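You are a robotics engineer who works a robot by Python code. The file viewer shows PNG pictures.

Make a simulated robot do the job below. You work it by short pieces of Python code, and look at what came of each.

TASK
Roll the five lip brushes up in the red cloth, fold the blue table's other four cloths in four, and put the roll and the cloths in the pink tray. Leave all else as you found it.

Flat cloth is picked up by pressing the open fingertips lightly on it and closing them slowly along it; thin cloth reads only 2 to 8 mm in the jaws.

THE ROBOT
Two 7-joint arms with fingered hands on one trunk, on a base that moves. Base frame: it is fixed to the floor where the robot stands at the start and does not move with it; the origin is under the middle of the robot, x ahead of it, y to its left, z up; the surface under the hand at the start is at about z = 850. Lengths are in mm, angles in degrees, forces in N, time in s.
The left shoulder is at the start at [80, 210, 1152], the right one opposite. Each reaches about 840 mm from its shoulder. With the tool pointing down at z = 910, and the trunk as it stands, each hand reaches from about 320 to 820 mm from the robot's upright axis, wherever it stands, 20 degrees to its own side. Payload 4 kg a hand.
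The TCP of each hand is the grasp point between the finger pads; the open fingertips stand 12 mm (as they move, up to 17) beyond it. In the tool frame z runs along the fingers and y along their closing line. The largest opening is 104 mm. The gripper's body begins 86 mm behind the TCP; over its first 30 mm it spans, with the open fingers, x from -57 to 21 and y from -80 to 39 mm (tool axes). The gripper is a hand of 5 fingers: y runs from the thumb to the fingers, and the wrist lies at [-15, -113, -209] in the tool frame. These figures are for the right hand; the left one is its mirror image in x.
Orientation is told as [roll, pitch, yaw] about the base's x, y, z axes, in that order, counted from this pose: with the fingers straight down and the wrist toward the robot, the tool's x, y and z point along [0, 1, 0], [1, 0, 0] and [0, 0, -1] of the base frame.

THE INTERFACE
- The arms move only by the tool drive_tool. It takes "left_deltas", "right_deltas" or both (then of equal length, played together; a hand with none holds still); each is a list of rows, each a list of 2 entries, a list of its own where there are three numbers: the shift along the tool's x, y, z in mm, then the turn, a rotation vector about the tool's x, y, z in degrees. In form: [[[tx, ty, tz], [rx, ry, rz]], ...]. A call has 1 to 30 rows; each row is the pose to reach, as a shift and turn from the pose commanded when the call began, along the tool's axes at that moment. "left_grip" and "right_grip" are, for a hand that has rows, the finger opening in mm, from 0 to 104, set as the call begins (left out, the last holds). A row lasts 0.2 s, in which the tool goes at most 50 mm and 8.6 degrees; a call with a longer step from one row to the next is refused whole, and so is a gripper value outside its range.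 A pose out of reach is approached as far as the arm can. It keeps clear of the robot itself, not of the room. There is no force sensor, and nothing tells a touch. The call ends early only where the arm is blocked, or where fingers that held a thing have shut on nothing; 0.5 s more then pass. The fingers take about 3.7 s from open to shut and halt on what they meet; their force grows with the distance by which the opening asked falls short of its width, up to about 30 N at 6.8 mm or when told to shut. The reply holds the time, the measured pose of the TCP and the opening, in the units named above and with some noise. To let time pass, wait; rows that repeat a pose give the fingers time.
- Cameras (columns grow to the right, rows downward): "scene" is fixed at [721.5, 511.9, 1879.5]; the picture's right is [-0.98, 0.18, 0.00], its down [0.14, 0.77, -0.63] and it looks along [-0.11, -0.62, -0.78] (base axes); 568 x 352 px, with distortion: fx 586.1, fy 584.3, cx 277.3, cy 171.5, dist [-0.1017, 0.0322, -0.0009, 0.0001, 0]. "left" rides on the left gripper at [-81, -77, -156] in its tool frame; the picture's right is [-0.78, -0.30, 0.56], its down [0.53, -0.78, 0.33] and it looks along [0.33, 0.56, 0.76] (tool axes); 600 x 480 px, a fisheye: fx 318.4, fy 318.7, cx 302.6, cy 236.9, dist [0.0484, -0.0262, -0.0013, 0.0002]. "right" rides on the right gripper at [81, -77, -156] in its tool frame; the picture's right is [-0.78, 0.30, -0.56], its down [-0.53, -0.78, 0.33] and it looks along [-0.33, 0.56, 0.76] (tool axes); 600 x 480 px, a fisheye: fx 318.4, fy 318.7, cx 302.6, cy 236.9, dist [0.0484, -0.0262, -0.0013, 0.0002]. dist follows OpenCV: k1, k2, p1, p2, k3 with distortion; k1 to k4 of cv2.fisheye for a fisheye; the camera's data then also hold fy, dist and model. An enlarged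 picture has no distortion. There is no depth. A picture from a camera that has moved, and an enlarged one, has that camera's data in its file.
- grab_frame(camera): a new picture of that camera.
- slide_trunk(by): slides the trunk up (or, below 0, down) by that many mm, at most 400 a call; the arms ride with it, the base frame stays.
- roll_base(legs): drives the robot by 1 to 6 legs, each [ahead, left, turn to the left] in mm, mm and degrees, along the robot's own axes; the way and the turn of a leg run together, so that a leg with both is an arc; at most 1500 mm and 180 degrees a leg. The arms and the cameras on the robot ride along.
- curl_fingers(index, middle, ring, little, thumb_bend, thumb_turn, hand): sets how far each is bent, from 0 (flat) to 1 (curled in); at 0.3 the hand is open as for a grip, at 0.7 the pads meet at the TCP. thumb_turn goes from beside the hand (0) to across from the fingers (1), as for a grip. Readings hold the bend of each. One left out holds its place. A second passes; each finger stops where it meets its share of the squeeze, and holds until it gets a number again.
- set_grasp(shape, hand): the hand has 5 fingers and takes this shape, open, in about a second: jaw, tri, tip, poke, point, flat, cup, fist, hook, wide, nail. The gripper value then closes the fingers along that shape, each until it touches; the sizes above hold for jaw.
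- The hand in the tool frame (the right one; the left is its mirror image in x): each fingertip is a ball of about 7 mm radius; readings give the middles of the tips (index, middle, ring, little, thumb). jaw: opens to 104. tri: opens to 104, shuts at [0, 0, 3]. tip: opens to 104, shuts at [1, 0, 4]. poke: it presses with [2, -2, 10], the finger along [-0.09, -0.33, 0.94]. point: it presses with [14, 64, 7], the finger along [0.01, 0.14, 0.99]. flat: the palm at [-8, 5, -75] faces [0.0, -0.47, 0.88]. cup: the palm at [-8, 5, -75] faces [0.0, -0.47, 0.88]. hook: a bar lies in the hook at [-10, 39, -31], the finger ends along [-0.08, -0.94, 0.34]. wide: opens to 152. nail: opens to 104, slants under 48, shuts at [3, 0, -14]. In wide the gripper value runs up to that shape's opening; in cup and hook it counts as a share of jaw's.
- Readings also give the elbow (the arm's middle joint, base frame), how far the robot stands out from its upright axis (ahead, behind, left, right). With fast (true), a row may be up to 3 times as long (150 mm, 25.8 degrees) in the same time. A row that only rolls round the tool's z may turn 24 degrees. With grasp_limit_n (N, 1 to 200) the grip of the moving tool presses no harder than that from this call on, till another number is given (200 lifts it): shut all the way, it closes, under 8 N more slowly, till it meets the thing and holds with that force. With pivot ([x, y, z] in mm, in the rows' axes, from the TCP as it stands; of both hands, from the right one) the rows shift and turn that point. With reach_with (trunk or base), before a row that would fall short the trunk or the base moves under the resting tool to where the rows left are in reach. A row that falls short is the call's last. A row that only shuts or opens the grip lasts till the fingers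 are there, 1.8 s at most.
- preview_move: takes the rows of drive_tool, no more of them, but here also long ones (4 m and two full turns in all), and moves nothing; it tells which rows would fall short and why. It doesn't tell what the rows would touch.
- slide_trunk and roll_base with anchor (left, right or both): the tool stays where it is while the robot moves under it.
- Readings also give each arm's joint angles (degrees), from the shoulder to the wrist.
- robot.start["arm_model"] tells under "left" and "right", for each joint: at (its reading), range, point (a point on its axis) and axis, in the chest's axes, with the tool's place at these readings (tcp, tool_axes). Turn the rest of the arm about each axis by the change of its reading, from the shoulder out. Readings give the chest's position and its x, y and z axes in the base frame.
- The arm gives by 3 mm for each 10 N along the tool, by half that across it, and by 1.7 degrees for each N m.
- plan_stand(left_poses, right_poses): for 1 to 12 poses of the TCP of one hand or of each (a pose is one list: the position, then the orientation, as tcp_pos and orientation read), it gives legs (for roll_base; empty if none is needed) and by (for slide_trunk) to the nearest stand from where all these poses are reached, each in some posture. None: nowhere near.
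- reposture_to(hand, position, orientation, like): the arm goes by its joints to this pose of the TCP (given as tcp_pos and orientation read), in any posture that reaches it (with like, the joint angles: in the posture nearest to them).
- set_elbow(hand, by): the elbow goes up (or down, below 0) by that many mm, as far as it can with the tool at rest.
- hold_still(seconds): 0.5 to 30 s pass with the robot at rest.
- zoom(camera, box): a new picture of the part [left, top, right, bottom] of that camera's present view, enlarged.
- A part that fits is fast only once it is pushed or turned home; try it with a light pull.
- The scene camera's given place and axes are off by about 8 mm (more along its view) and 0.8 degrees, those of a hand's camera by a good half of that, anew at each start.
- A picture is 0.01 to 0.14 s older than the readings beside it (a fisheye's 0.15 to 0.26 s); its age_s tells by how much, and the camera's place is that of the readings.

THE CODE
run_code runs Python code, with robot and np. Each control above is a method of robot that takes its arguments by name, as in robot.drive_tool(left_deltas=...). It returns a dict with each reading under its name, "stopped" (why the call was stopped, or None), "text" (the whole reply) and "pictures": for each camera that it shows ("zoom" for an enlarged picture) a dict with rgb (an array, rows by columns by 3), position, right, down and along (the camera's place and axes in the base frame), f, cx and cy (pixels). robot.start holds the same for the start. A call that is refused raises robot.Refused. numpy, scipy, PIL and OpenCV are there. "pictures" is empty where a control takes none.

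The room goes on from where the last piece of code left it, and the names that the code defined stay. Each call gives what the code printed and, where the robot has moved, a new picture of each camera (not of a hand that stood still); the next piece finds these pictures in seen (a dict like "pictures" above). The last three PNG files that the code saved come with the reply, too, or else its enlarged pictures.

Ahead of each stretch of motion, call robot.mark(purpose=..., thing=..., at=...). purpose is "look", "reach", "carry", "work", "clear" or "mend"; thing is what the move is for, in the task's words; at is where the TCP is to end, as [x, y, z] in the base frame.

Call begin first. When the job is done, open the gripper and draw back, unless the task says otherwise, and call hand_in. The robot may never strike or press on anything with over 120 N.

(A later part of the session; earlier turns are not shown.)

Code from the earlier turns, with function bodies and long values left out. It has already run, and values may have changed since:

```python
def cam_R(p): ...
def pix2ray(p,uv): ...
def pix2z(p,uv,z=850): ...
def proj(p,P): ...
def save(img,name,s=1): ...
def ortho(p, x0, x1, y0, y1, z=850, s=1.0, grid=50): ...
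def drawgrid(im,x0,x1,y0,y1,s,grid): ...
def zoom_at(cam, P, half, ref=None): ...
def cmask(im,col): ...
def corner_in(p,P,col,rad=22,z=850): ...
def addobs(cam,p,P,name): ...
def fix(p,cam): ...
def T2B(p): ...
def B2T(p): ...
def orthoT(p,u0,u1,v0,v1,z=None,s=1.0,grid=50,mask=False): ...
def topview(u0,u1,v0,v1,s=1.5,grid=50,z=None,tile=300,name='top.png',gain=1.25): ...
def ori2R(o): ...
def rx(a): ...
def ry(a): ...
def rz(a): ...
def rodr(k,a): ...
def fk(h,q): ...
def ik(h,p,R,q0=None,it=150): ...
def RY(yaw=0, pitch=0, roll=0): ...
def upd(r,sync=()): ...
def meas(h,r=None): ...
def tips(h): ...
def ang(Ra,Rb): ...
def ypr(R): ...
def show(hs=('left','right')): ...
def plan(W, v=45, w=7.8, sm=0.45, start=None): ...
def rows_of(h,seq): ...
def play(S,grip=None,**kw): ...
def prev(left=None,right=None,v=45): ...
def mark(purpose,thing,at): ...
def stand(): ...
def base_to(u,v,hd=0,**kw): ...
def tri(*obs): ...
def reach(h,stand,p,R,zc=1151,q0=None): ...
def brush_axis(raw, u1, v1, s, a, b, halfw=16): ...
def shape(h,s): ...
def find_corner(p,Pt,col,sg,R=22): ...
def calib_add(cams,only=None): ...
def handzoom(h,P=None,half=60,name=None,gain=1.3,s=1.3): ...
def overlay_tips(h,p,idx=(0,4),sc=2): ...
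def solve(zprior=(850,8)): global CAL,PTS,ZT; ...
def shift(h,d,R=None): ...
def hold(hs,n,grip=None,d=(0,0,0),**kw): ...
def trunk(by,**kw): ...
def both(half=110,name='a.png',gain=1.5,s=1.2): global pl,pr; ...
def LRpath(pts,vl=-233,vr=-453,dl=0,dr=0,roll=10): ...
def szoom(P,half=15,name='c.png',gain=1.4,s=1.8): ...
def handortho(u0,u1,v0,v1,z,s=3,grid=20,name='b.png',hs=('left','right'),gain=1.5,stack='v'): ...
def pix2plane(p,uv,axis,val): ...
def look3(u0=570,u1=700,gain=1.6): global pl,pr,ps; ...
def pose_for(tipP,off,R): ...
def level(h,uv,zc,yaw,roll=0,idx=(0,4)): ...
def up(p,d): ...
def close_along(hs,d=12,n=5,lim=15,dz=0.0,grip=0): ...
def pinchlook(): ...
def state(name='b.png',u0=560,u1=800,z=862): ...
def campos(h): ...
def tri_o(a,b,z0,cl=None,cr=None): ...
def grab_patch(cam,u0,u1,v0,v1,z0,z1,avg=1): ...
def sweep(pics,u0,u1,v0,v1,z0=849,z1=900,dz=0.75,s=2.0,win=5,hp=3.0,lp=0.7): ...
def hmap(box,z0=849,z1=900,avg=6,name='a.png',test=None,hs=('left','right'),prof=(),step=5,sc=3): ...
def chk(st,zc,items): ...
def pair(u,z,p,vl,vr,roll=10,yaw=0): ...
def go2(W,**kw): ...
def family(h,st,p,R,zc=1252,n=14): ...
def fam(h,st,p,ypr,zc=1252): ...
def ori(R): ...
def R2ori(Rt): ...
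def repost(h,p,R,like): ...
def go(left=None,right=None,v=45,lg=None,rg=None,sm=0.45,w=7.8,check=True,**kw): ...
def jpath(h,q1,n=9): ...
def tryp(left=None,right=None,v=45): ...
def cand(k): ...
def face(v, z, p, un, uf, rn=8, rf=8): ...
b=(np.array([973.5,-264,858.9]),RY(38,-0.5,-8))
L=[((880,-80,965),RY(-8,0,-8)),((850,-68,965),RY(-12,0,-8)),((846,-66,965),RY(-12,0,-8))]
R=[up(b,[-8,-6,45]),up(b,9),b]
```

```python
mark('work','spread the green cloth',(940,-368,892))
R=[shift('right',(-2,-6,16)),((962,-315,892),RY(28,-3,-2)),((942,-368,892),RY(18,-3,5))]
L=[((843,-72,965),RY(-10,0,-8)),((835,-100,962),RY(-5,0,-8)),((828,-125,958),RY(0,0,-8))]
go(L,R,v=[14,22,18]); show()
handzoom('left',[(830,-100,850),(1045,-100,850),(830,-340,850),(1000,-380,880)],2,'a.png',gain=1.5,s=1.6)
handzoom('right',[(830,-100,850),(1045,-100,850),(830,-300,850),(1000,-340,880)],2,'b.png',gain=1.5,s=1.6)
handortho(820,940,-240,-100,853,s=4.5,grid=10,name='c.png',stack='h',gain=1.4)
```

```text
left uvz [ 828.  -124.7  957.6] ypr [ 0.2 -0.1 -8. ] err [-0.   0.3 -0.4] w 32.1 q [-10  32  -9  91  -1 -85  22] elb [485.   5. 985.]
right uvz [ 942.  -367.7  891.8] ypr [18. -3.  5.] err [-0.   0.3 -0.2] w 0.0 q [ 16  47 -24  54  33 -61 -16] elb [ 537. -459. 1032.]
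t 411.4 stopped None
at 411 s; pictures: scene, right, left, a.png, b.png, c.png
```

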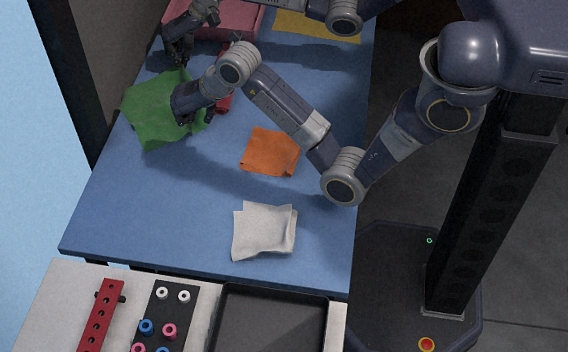

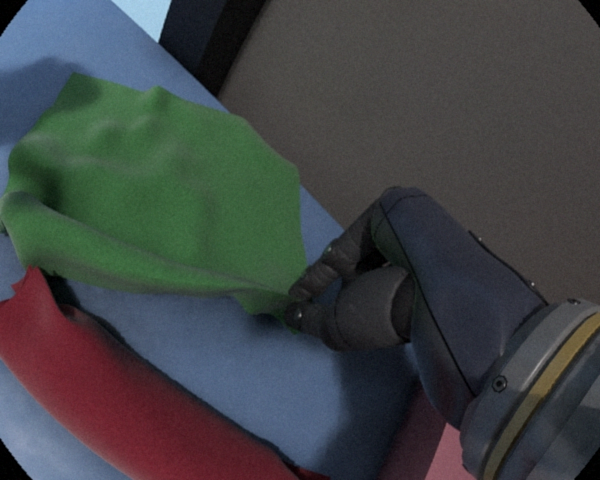

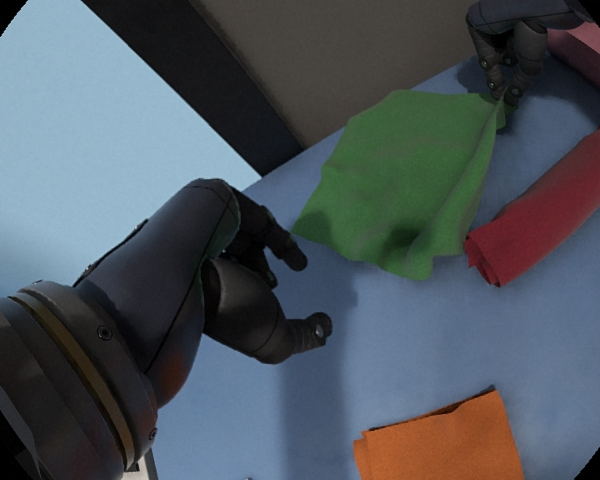

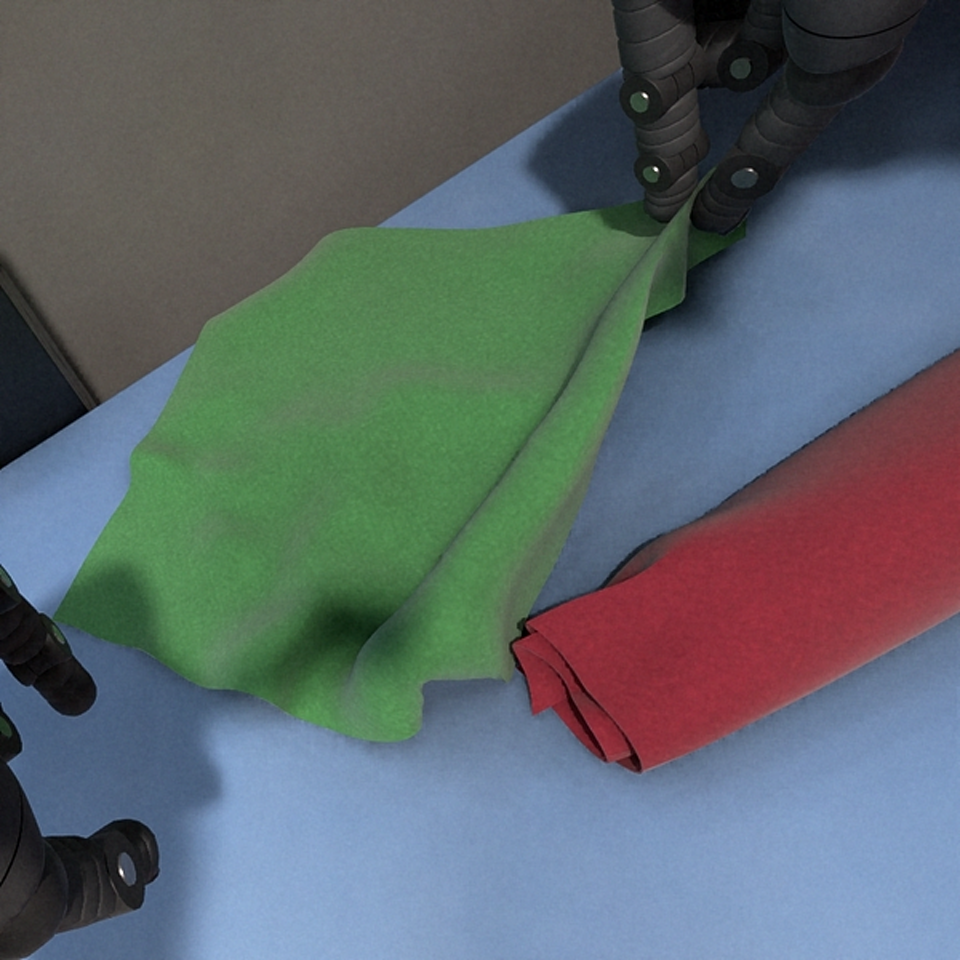

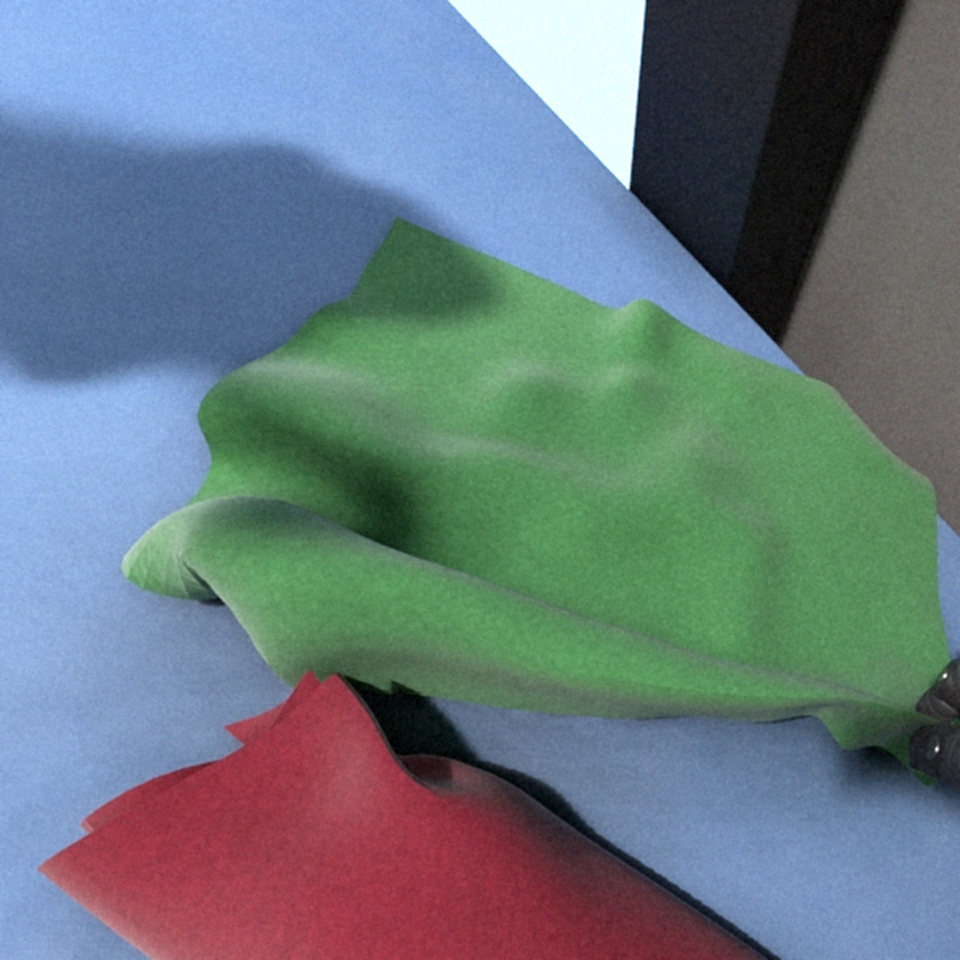

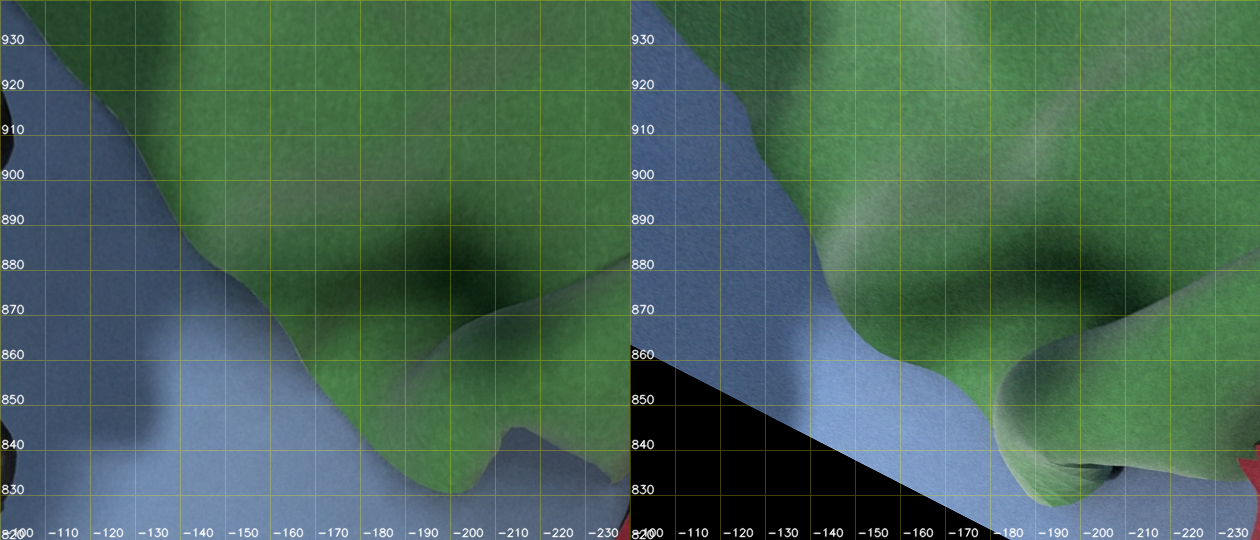

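```python
mark('work','spread the green cloth',(905,-215,1150))
R=[((938,-345,960),RY(15,-5,5)),((920,-270,1070),RY(8,-10,5)),((905,-215,1150),RY(5,-14,5))]
L=[((800,-85,968),RY(-5,-4,-8)),((755,-30,980),RY(-12,-10,-8)),((735,-10,985),RY(-15,-12,-8))]
go(L,R,v=[22,30,24]); show()
handzoom('left',[(900,-100,850),(900,-330,850),(905,-215,1150)],25,'a.png',gain=1.5,s=1.6)
handzoom('right',[(820,-100,850),(1000,-100,850),(820,-300,850),(1000,-300,850),(905,-215,1150)],2,'b.png',gain=1.5,s=1.6)
szoom([(820,-100,850),(1020,-100,850),(820,-300,1050),(1020,-300,1050)],10,'c.png',gain=1.4)
```

```text
left uvz [735.2 -10.3 985.2] ypr [-15.  -12.1  -8.1] err [ 0.2 -0.3  0.2] w 32.1 q [ 10  12   1 119  25 -87 -15] elb [384.  32. 952.]
right uvz [ 904.9 -214.4 1149.4] ypr [  5.1 -13.7   5. ] err [-0.1  0.6 -0.6] w 0.0 q [ -2  63 -26  80  12 -89  26] elb [ 601. -396. 1099.]
t 415.2 stopped None
at 418 s; pictures: scene, right, left, a.png, b.png, c.png
```

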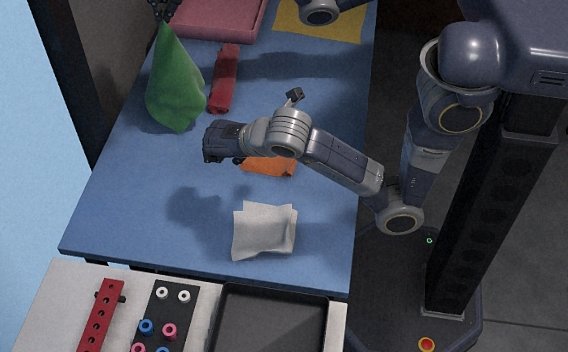

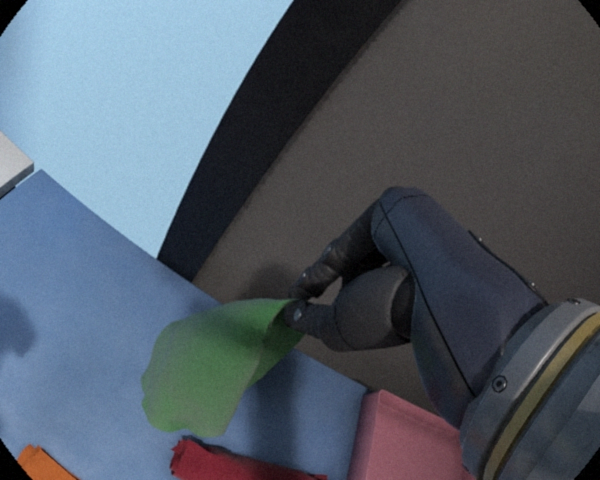

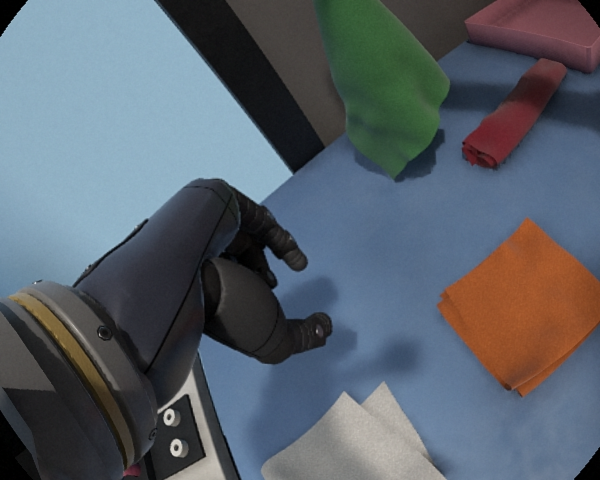

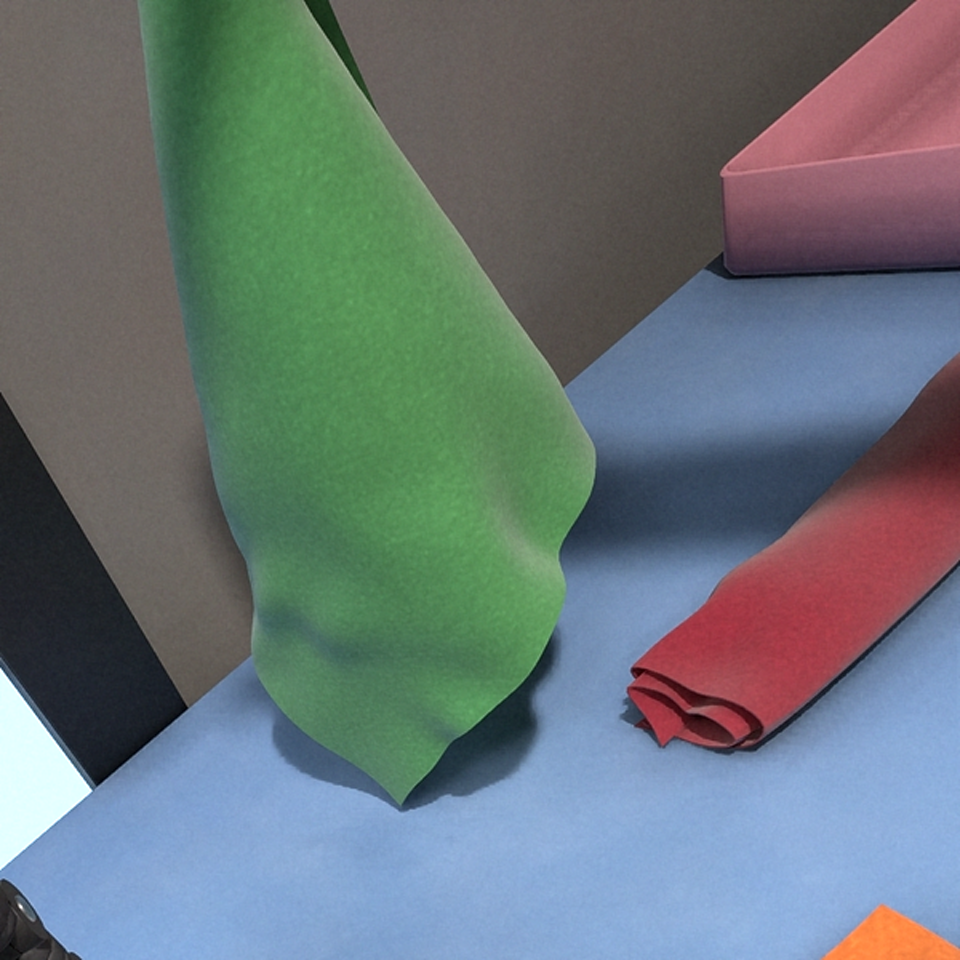

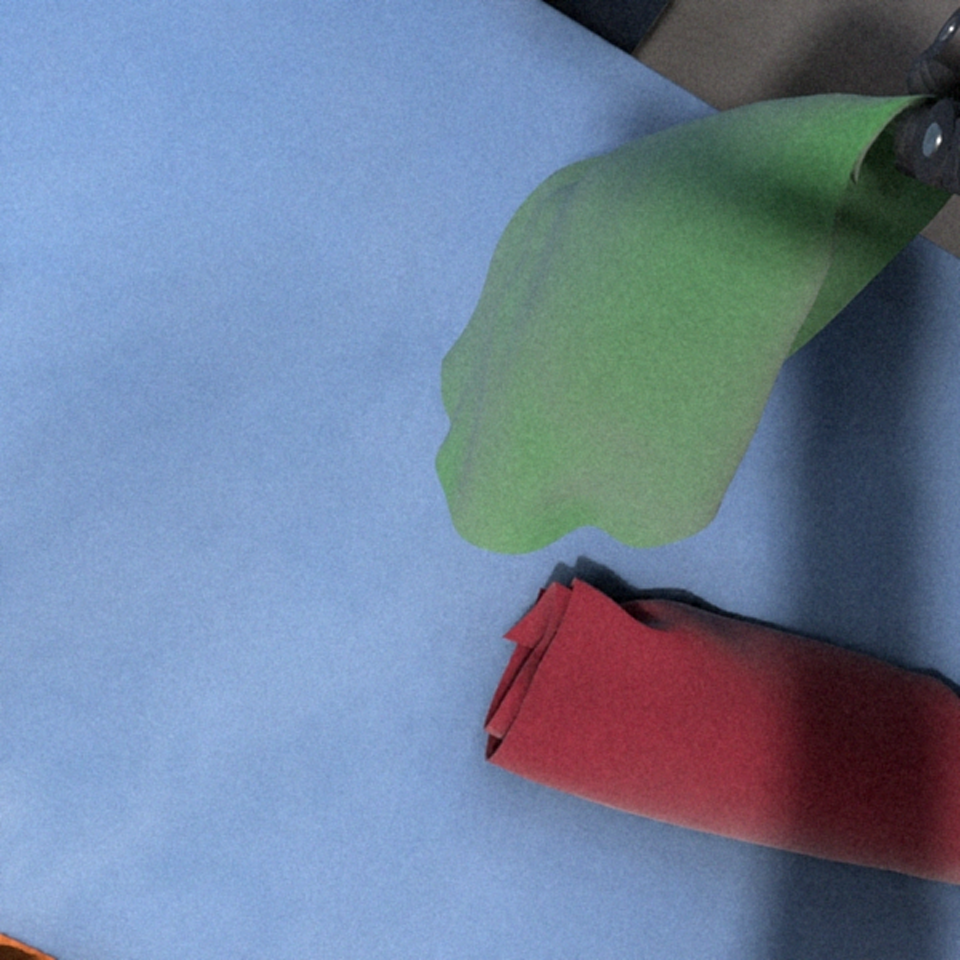

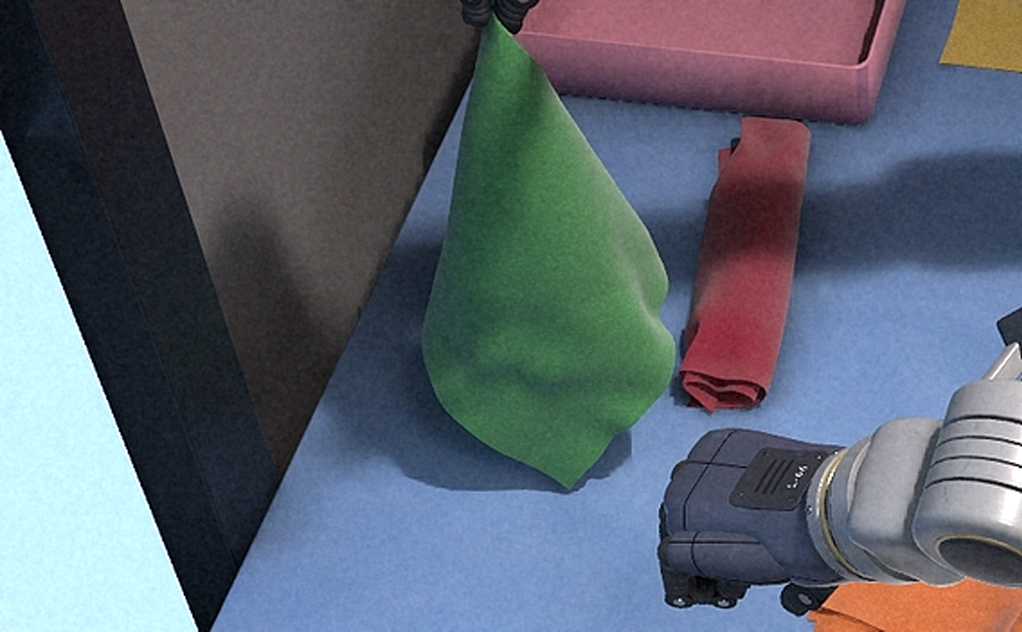

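```python
for yaw in (-60,-80,-95):
    R=[((900,-215,1168),RY(-15,-10,5)),((895,-215,1172),RY(yaw,-5,10))]
    print(yaw,tryp(right=R)); fam('right',stand(),R[1][0],(yaw,-5,10))
```

```text
-60 (10, 'every row is in reach')
right (895, -215, 1172) (-60, -5, 10) 13
     (6, [-33, 78, 3, 50, -49, -109, 70], [587, -239, 1168])
     (13, [-7, 108, -100, 50, 67, -102, 112], [630, -384, 1349])
     (13, [-7, 108, -100, 50, 67, -102, 112], [630, -384, 1349])
-80 (12, 'every row is in reach')
right (895, -215, 1172) (-80, -5, 10) 11
     (3, [-35, 88, 11, 26, -59, -112, 93], [588, -222, 1224])
     (5, [-38, 89, 25, 26, -74, -110, 91], [576, -205, 1231])
     (5, [-20, 105, -107, 26, 70, -110, 117], [622, -318, 1339])
-95 (14, 'right hand would fall short: row 14 (row 14: joint 4 at its end (1 is at the shoulder); short by 2.0 mm and 5.0 degrees; no clear posture reaches the last pose from here;')
right (895, -215, 1172) (-95, -5, 10) 0
at 418 s; pictures: scene
```

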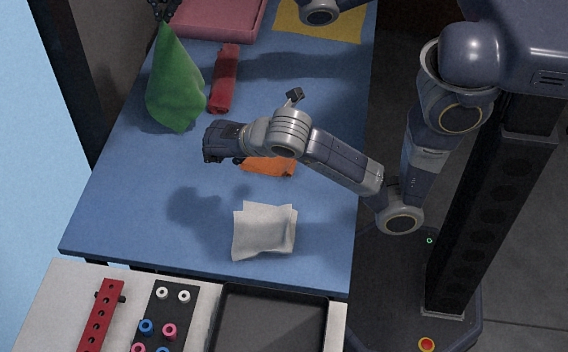

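```python
ps=szoom([(820,-100,850),(1020,-100,850),(820,-300,1050),(1020,-300,1050)],10,None)
pl=handzoom('left',[(900,-100,850),(900,-330,850),(905,-215,1150)],25,None)
print(tri((ps,(570/1.8,488/1.8)),(pl,(402/1.6,805/1.6))))
for st in ((140,-340,0),(150,-380,0)):
    fam('right',st,(755,-245,1165),(112,-15,-25)); fam('right',st,(520,-455,885),(105,-8,-10))
```

```text
(array([ 887. , -163.8,  852. ]), [1.1, 1.1])
right (755, -245, 1165) (112, -15, -25) 14
     (34, [0, 81, -38, 43, 90, -81, -82], [516, -559, 1188])
     (39, [4, 84, -53, 43, 104, -76, -83], [518, -583, 1212])
     (13, [4, 111, -126, 43, 6, 60, 74], [496, -583, 1371])
right (520, -455, 885) (105, -8, -10) 14
     (7, [37, 14, -33, 98, 56, -108, -94], [260, -590, 957])
     (41, [66, 58, -103, 98, 99, -62, -84], [307, -791, 1098])
     (2, [39, 101, -145, 98, 11, 30, 38], [443, -739, 1324])
right (755, -245, 1165) (112, -15, -25) 14
     (30, [-11, 78, -20, 43, 71, -85, -81], [518, -541, 1170])
     (40, [-2, 83, -47, 43, 96, -75, -80], [529, -590, 1203])
     (4, [-5, 115, -143, 43, 24, 58, 70], [497, -576, 1394])
right (520, -455, 885) (105, -8, -10) 14
     (11, [26, 10, -28, 101, 53, -104, -90], [261, -613, 954])
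     (44, [63, 51, -100, 101, 90, -63, -76], [321, -808, 1068])
     (29, [54, 76, -118, 101, 117, -38, -84], [390, -835, 1188])
at 418 s; pictures: 1084_zoom.png, 1086_zoom.png
```

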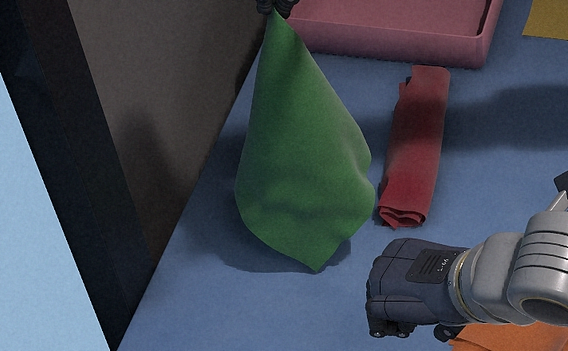

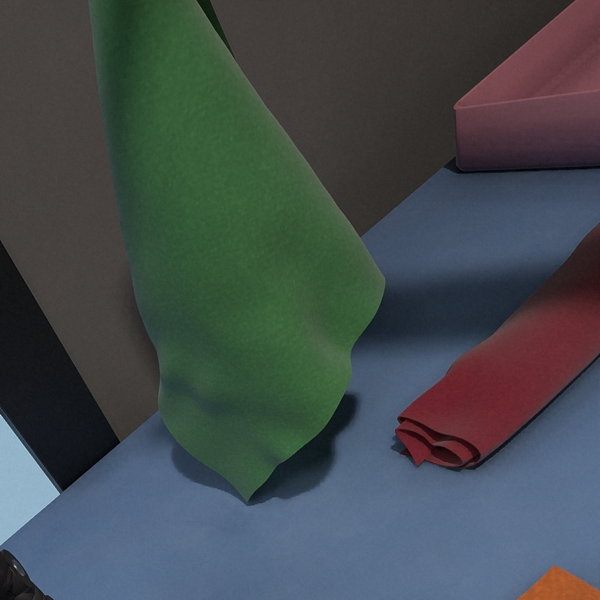

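```python
R=[((900,-205,1175),RY(20,-14,0)),((885,-160,1182),RY(65,-15,-14)),((872,-105,1182),RY(112,-15,-25))]
L=[((730,0,985),RY(-18,-12,-8)),((715,35,988),RY(-25,-12,-8)),((705,70,990),RY(-30,-12,-8))]
mark('work','spread the green cloth',(758,-295,1182))
go(L,R,v=[14,14,14],w=6.5)
base_to(150,-378,0); show()
handzoom('left',[(740,-200,850),(740,-400,850),(758,-295,1100)],25,'a.png',gain=1.5,s=1.6)
handzoom('right',[(680,-200,850),(840,-200,850),(680,-400,850),(840,-400,850),(758,-295,1180)],2,'b.png',gain=1.5,s=1.6)
szoom([(660,-200,850),(860,-200,850),(660,-380,1080),(860,-380,1080)],10,'c.png',gain=1.4)
```

```text
stand (np.float64(149.7), np.float64(-375.3), 0.1) None
left uvz [ 588.8 -114.3  989.7] ypr [-29.4 -12.1  -8. ] err [0. 0. 0.] w 32.1 q [  24   19   10  112   45 -105  -40] elb [ 300. -132.  960.]
right uvz [ 757.5 -288.3 1181.6] ypr [112.2 -15.2 -24.9] err [0. 0. 0.] w 0.0 q [ -5  79 -20  45  74 -90 -81] elb [ 518. -563. 1172.]
t 424.8 stopped None
at 429 s; pictures: scene, right, left, a.png, b.png, c.png
```

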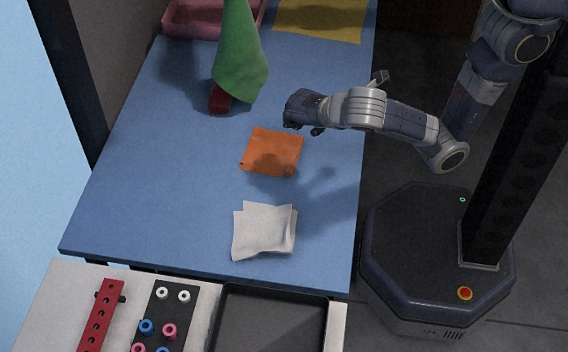

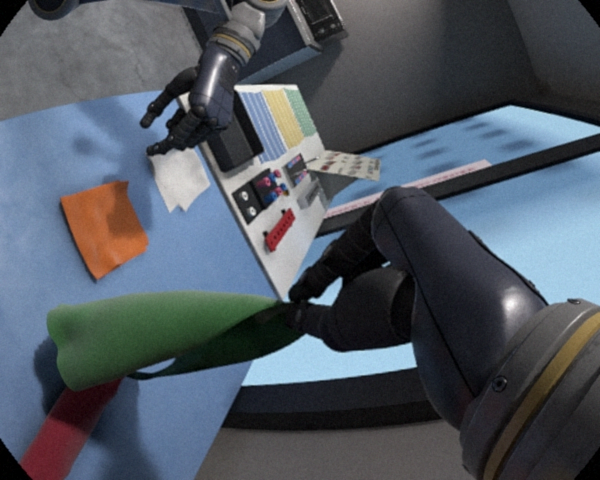

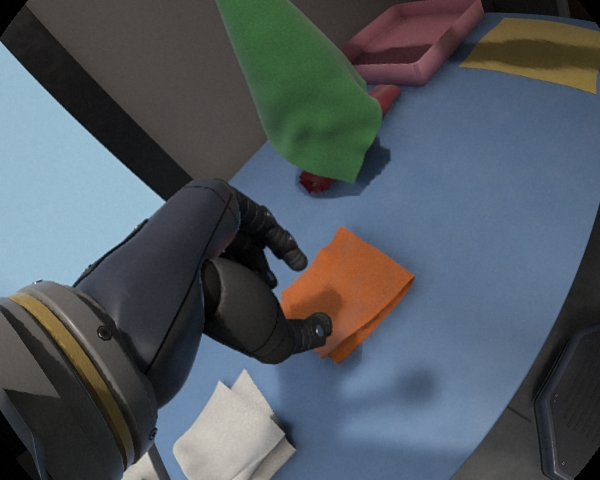

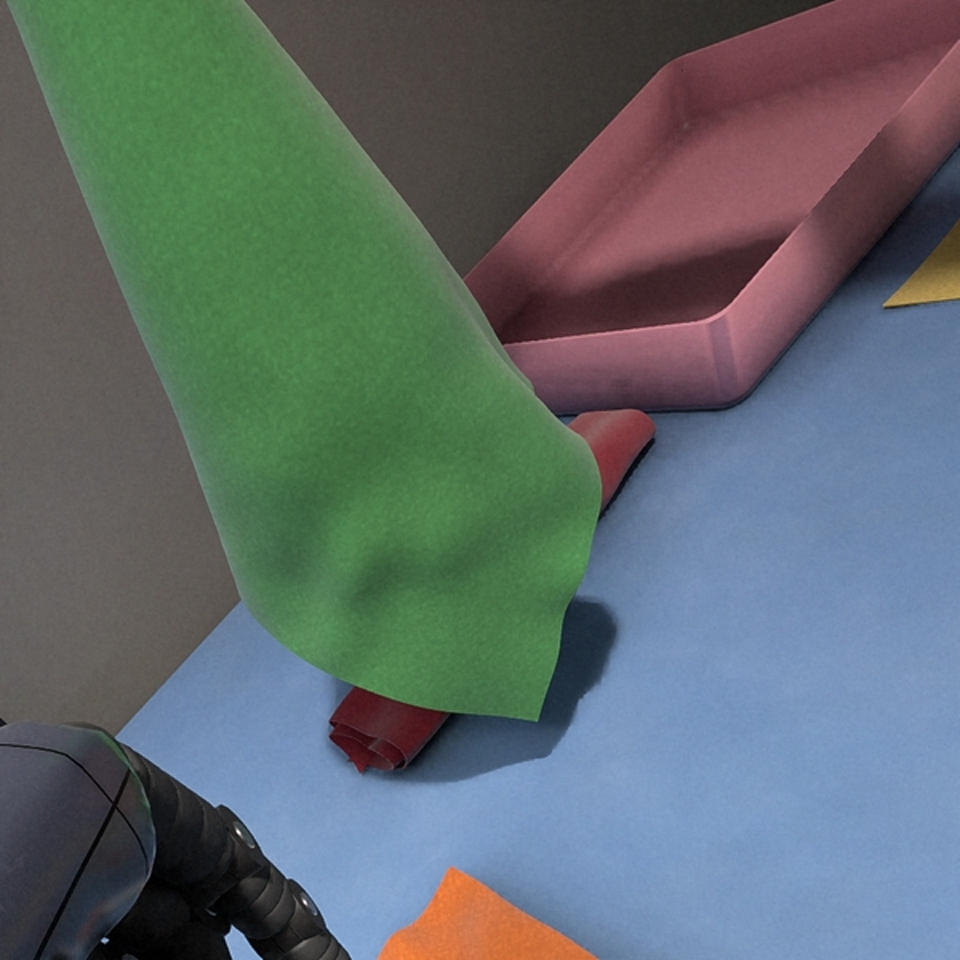

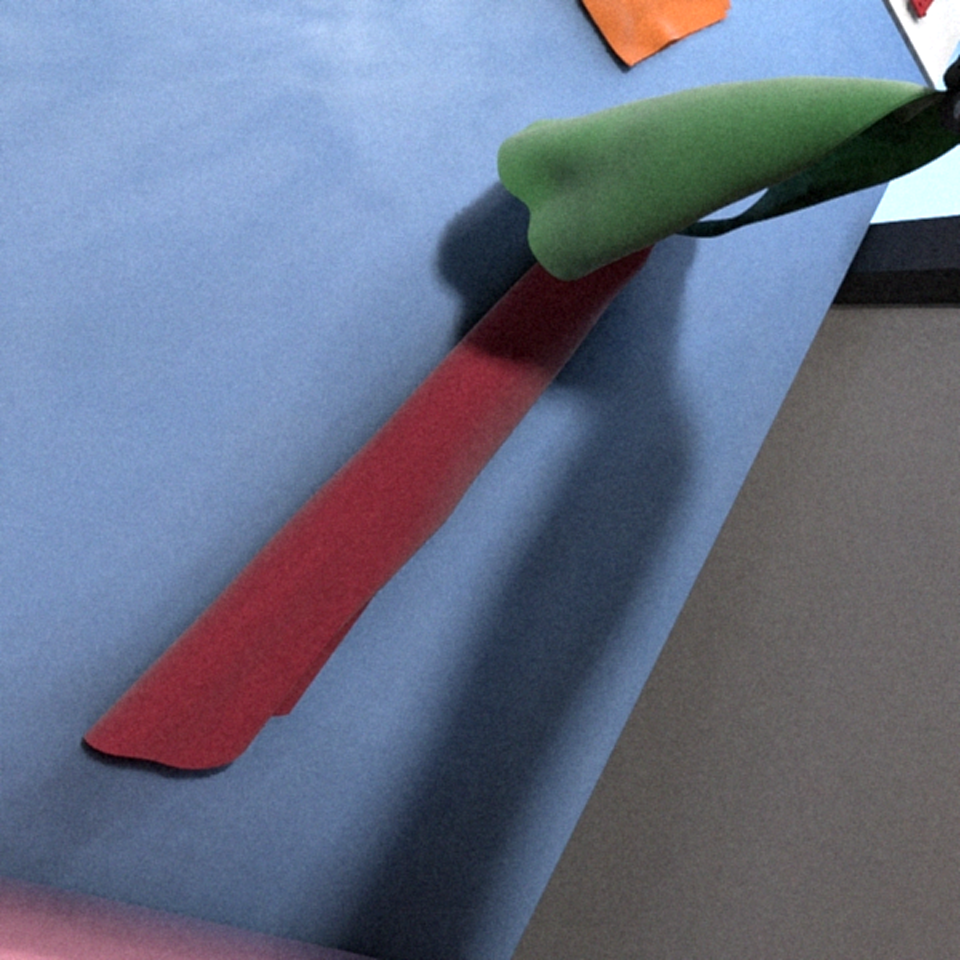

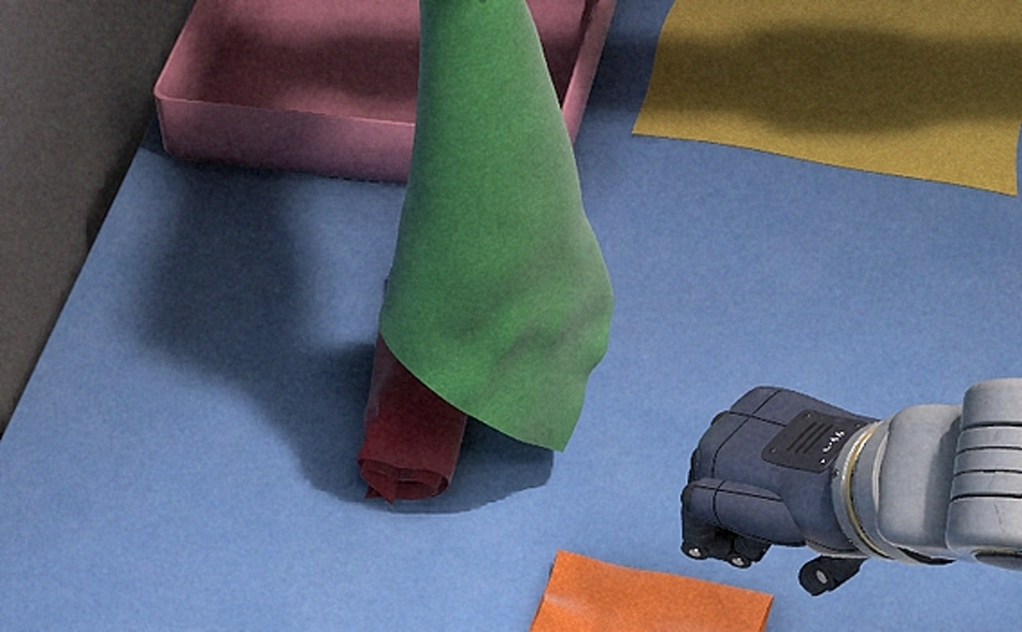

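```python
ps=szoom([(660,-200,850),(860,-200,850),(660,-380,1080),(860,-380,1080)],10,None)
pl=handzoom('left',[(740,-200,850),(740,-400,850),(758,-295,1100)],25,None)
print(tri((ps,(567/1.8,450/1.8)),(pl,(538/1.6,720/1.6))))
pr=handzoom('right',[(680,-200,850),(840,-200,850),(680,-400,850),(840,-400,850),(758,-295,1180)],2,None)
save(np.hstack([drawgrid(np.clip(orthoT(pr,660,860,-400,-180,z=z,s=3,grid=0)*1.5,0,255).astype(np.uint8),660,860,-400,-180,3,20) for z in (920,970)]),'a.png')
```

```text
(array([ 728. , -284.3,  867.2]), [1.8, 1.8])
at 431 s; pictures: a.png
```

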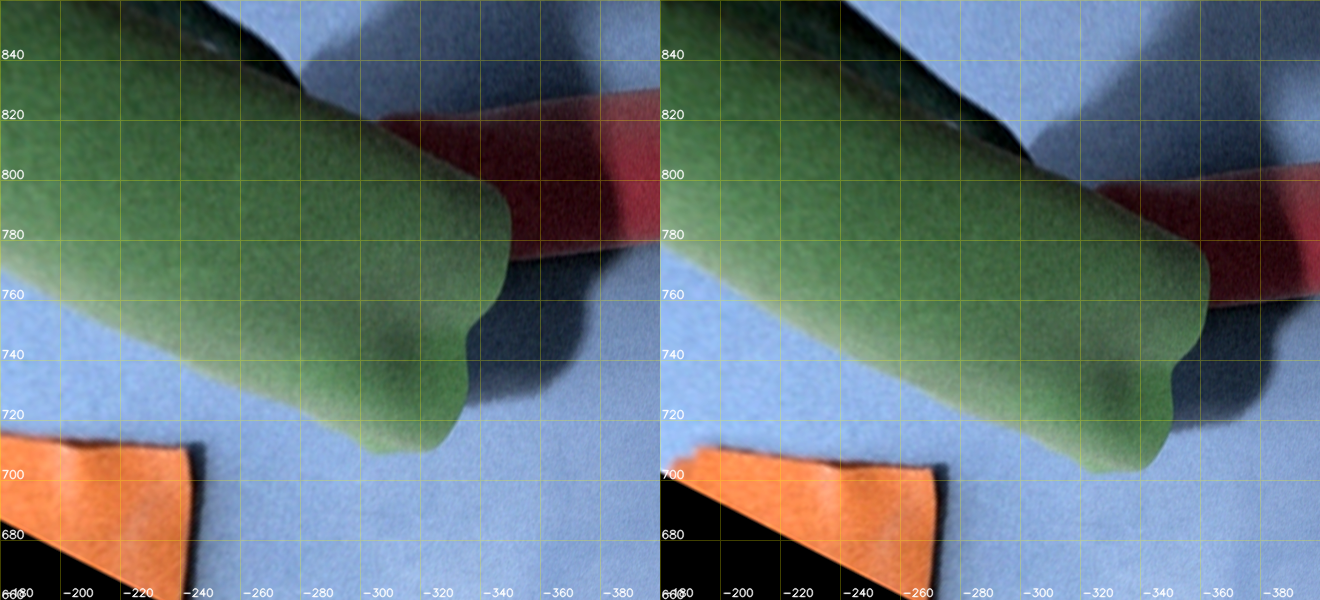

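```python
s0=np.array([772,-530.]); dd=np.array([np.cos(np.radians(138)),np.sin(np.radians(138))])
def gp(x,z,y=85,p=3,r=-18): return ((*(s0+dd*x),z),RY(y,p,r))
R=[((768,-420,1180),RY(98,-8,-22)),gp(0,1172),gp(35,1150),gp(85,1108),gp(150,1046),gp(205,992)]
R2=[gp(270,930),gp(320,888)]
print(tryp(right=R+R2),R2[-1][0])
mark('work','spread the green cloth',R2[-1][0])
go(right=R,v=[26,18,18,22,24,20]); show()
handzoom('left',[(780,-250,850),(780,-540,850),(560,-520,850),(620,-390,1000)],10,'a.png',gain=1.5,s=1.6)
szoom([(540,-250,850),(790,-250,850),(540,-540,850),(790,-540,900)],10,'c.png',gain=1.4)
```

```text
(16, 'every row is in reach') (np.float64(534.1936558472339), np.float64(-315.8782059651653), 888)
left uvz [ 588.8 -114.1  989.8] ypr [-29.4 -12.1  -8. ] err [0.  0.2 0.1] w 32.1 q [  24   19   10  112   45 -105  -40] elb [ 300. -132.  960.]
right uvz [ 618.9 -392.1  991.9] ypr [ 85.1   3.1 -17.8] err [-0.7  0.8 -0.1] w 0.0 q [ 14  37 -39 102  43 -93 -49] elb [ 387. -634. 1001.]
t 436.4 stopped None
at 437 s; pictures: scene, right, a.png, c.png
```

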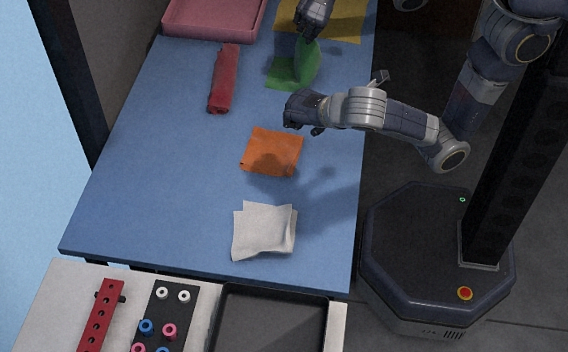

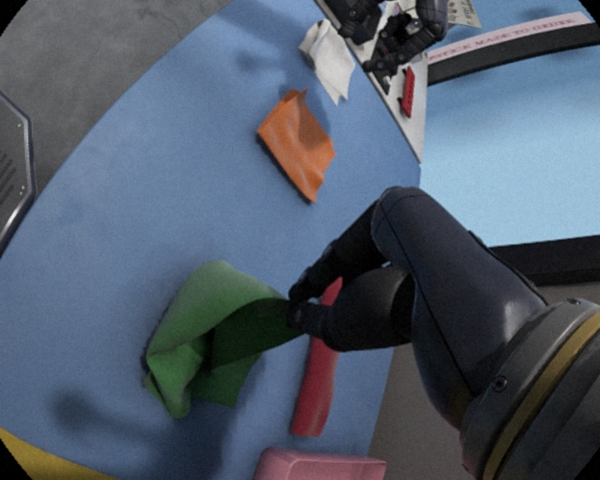

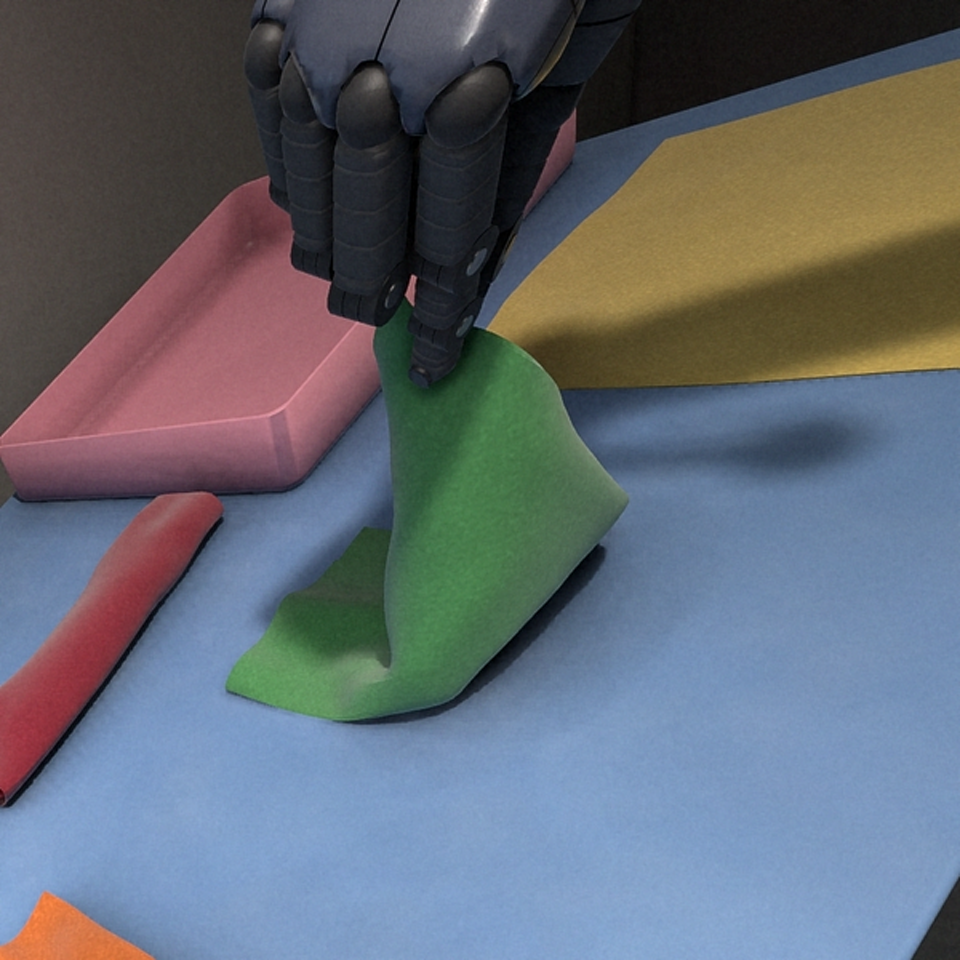

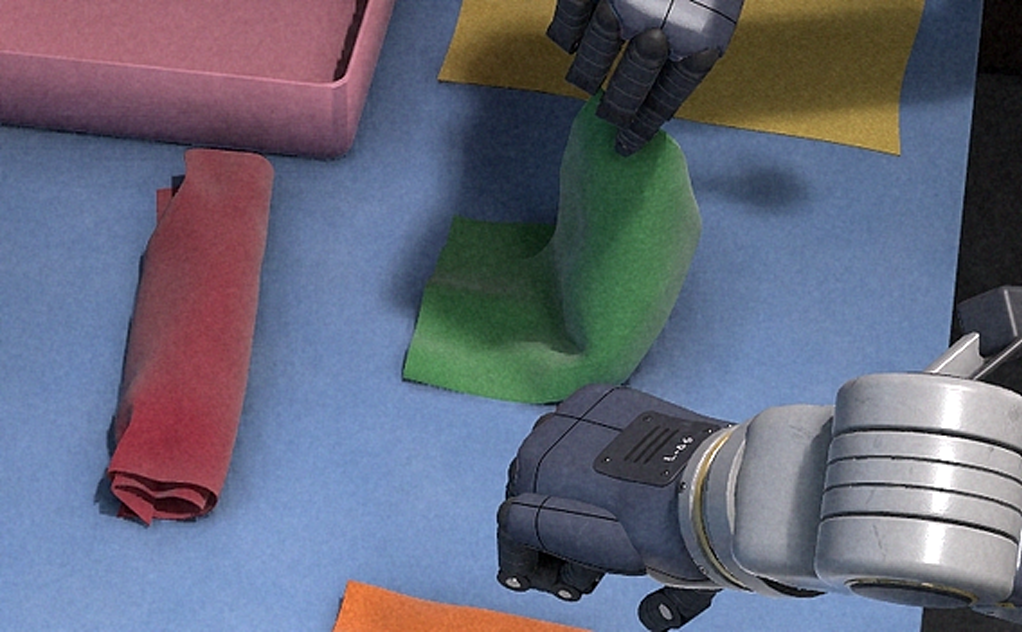

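```python
pr=handzoom('right',[(580,-340,850),(740,-340,850),(580,-500,850),(740,-500,850),(619,-392,985)],2,'b.png',gain=1.7,s=1.7)
topview(560,780,-520,-300,s=4,grid=20,name='top.png',gain=1.5)
```

```text
at 437 s; pictures: b.png, top.png
```

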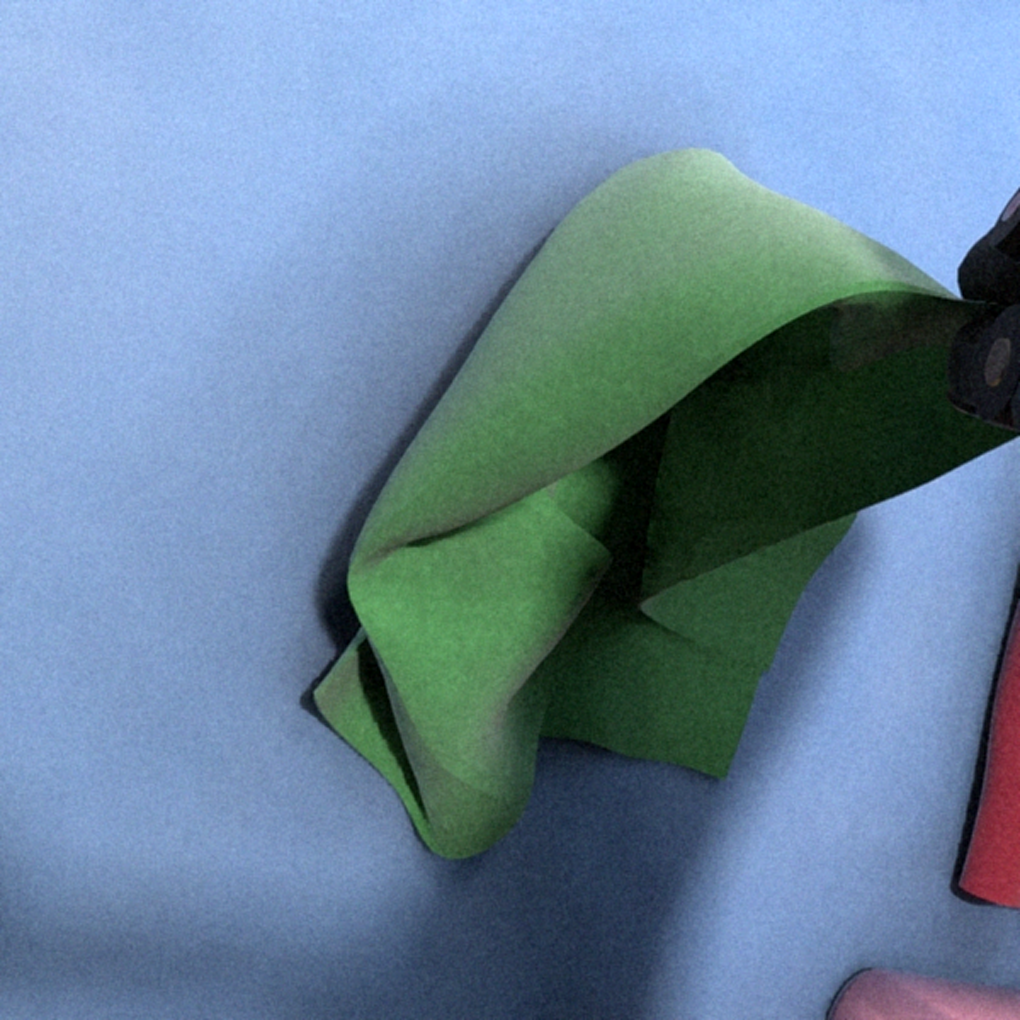

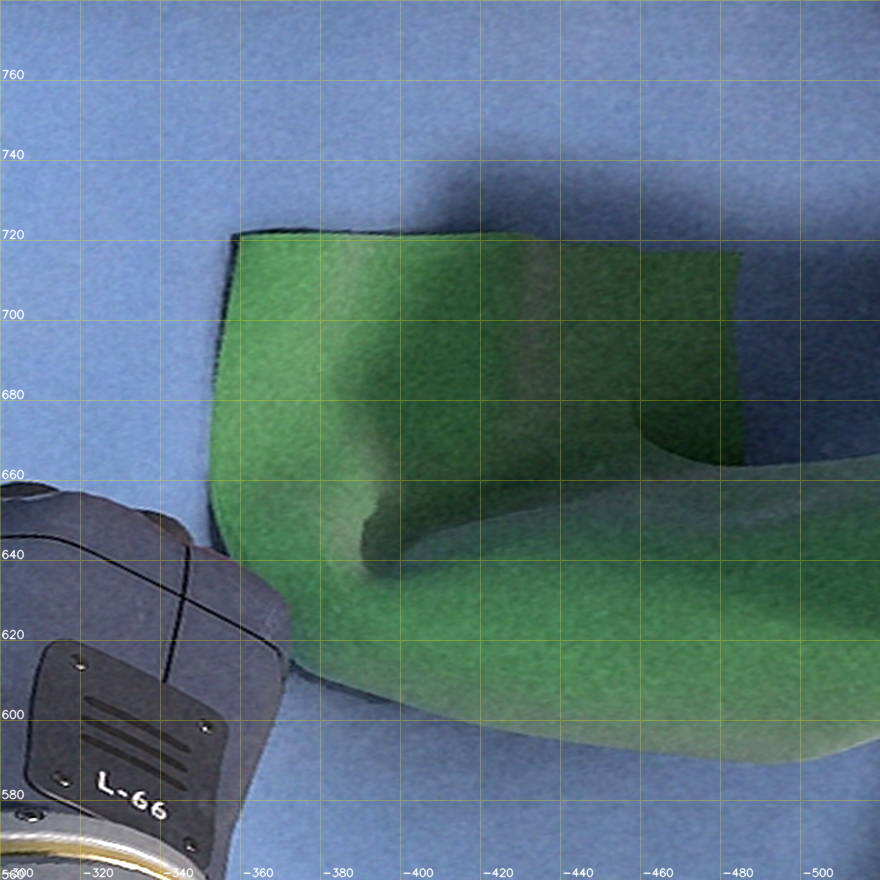

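```python
R2=[((565,-368,935),RY(78,2,-16)),((515,-345,890),RY(70,0,-12))]
go(right=R2,v=[20,14]); show(['right'])
pr=handzoom('right',[(560,-320,850),(740,-320,850),(540,-500,850),(740,-500,850)],2,'b.png',gain=1.7,s=1.5)
pl=handzoom('left',[(520,-320,850),(740,-320,850),(520,-500,850),(740,-500,880)],2,'a.png',gain=1.6,s=1.5)
topview(490,760,-530,-290,s=4,grid=20,name='top.png',gain=1.5)
```

```text
right uvz [ 514.3 -344.9  889.9] ypr [ 70.3   0.1 -11.9] err [-0.7  0.1 -0.1] w 0.0 q [ 13   5 -47 112  16 -79 -37] elb [ 237. -598.  951.]
t 439.2 stopped None
at 439 s; pictures: scene, right, b.png, a.png, top.png
```

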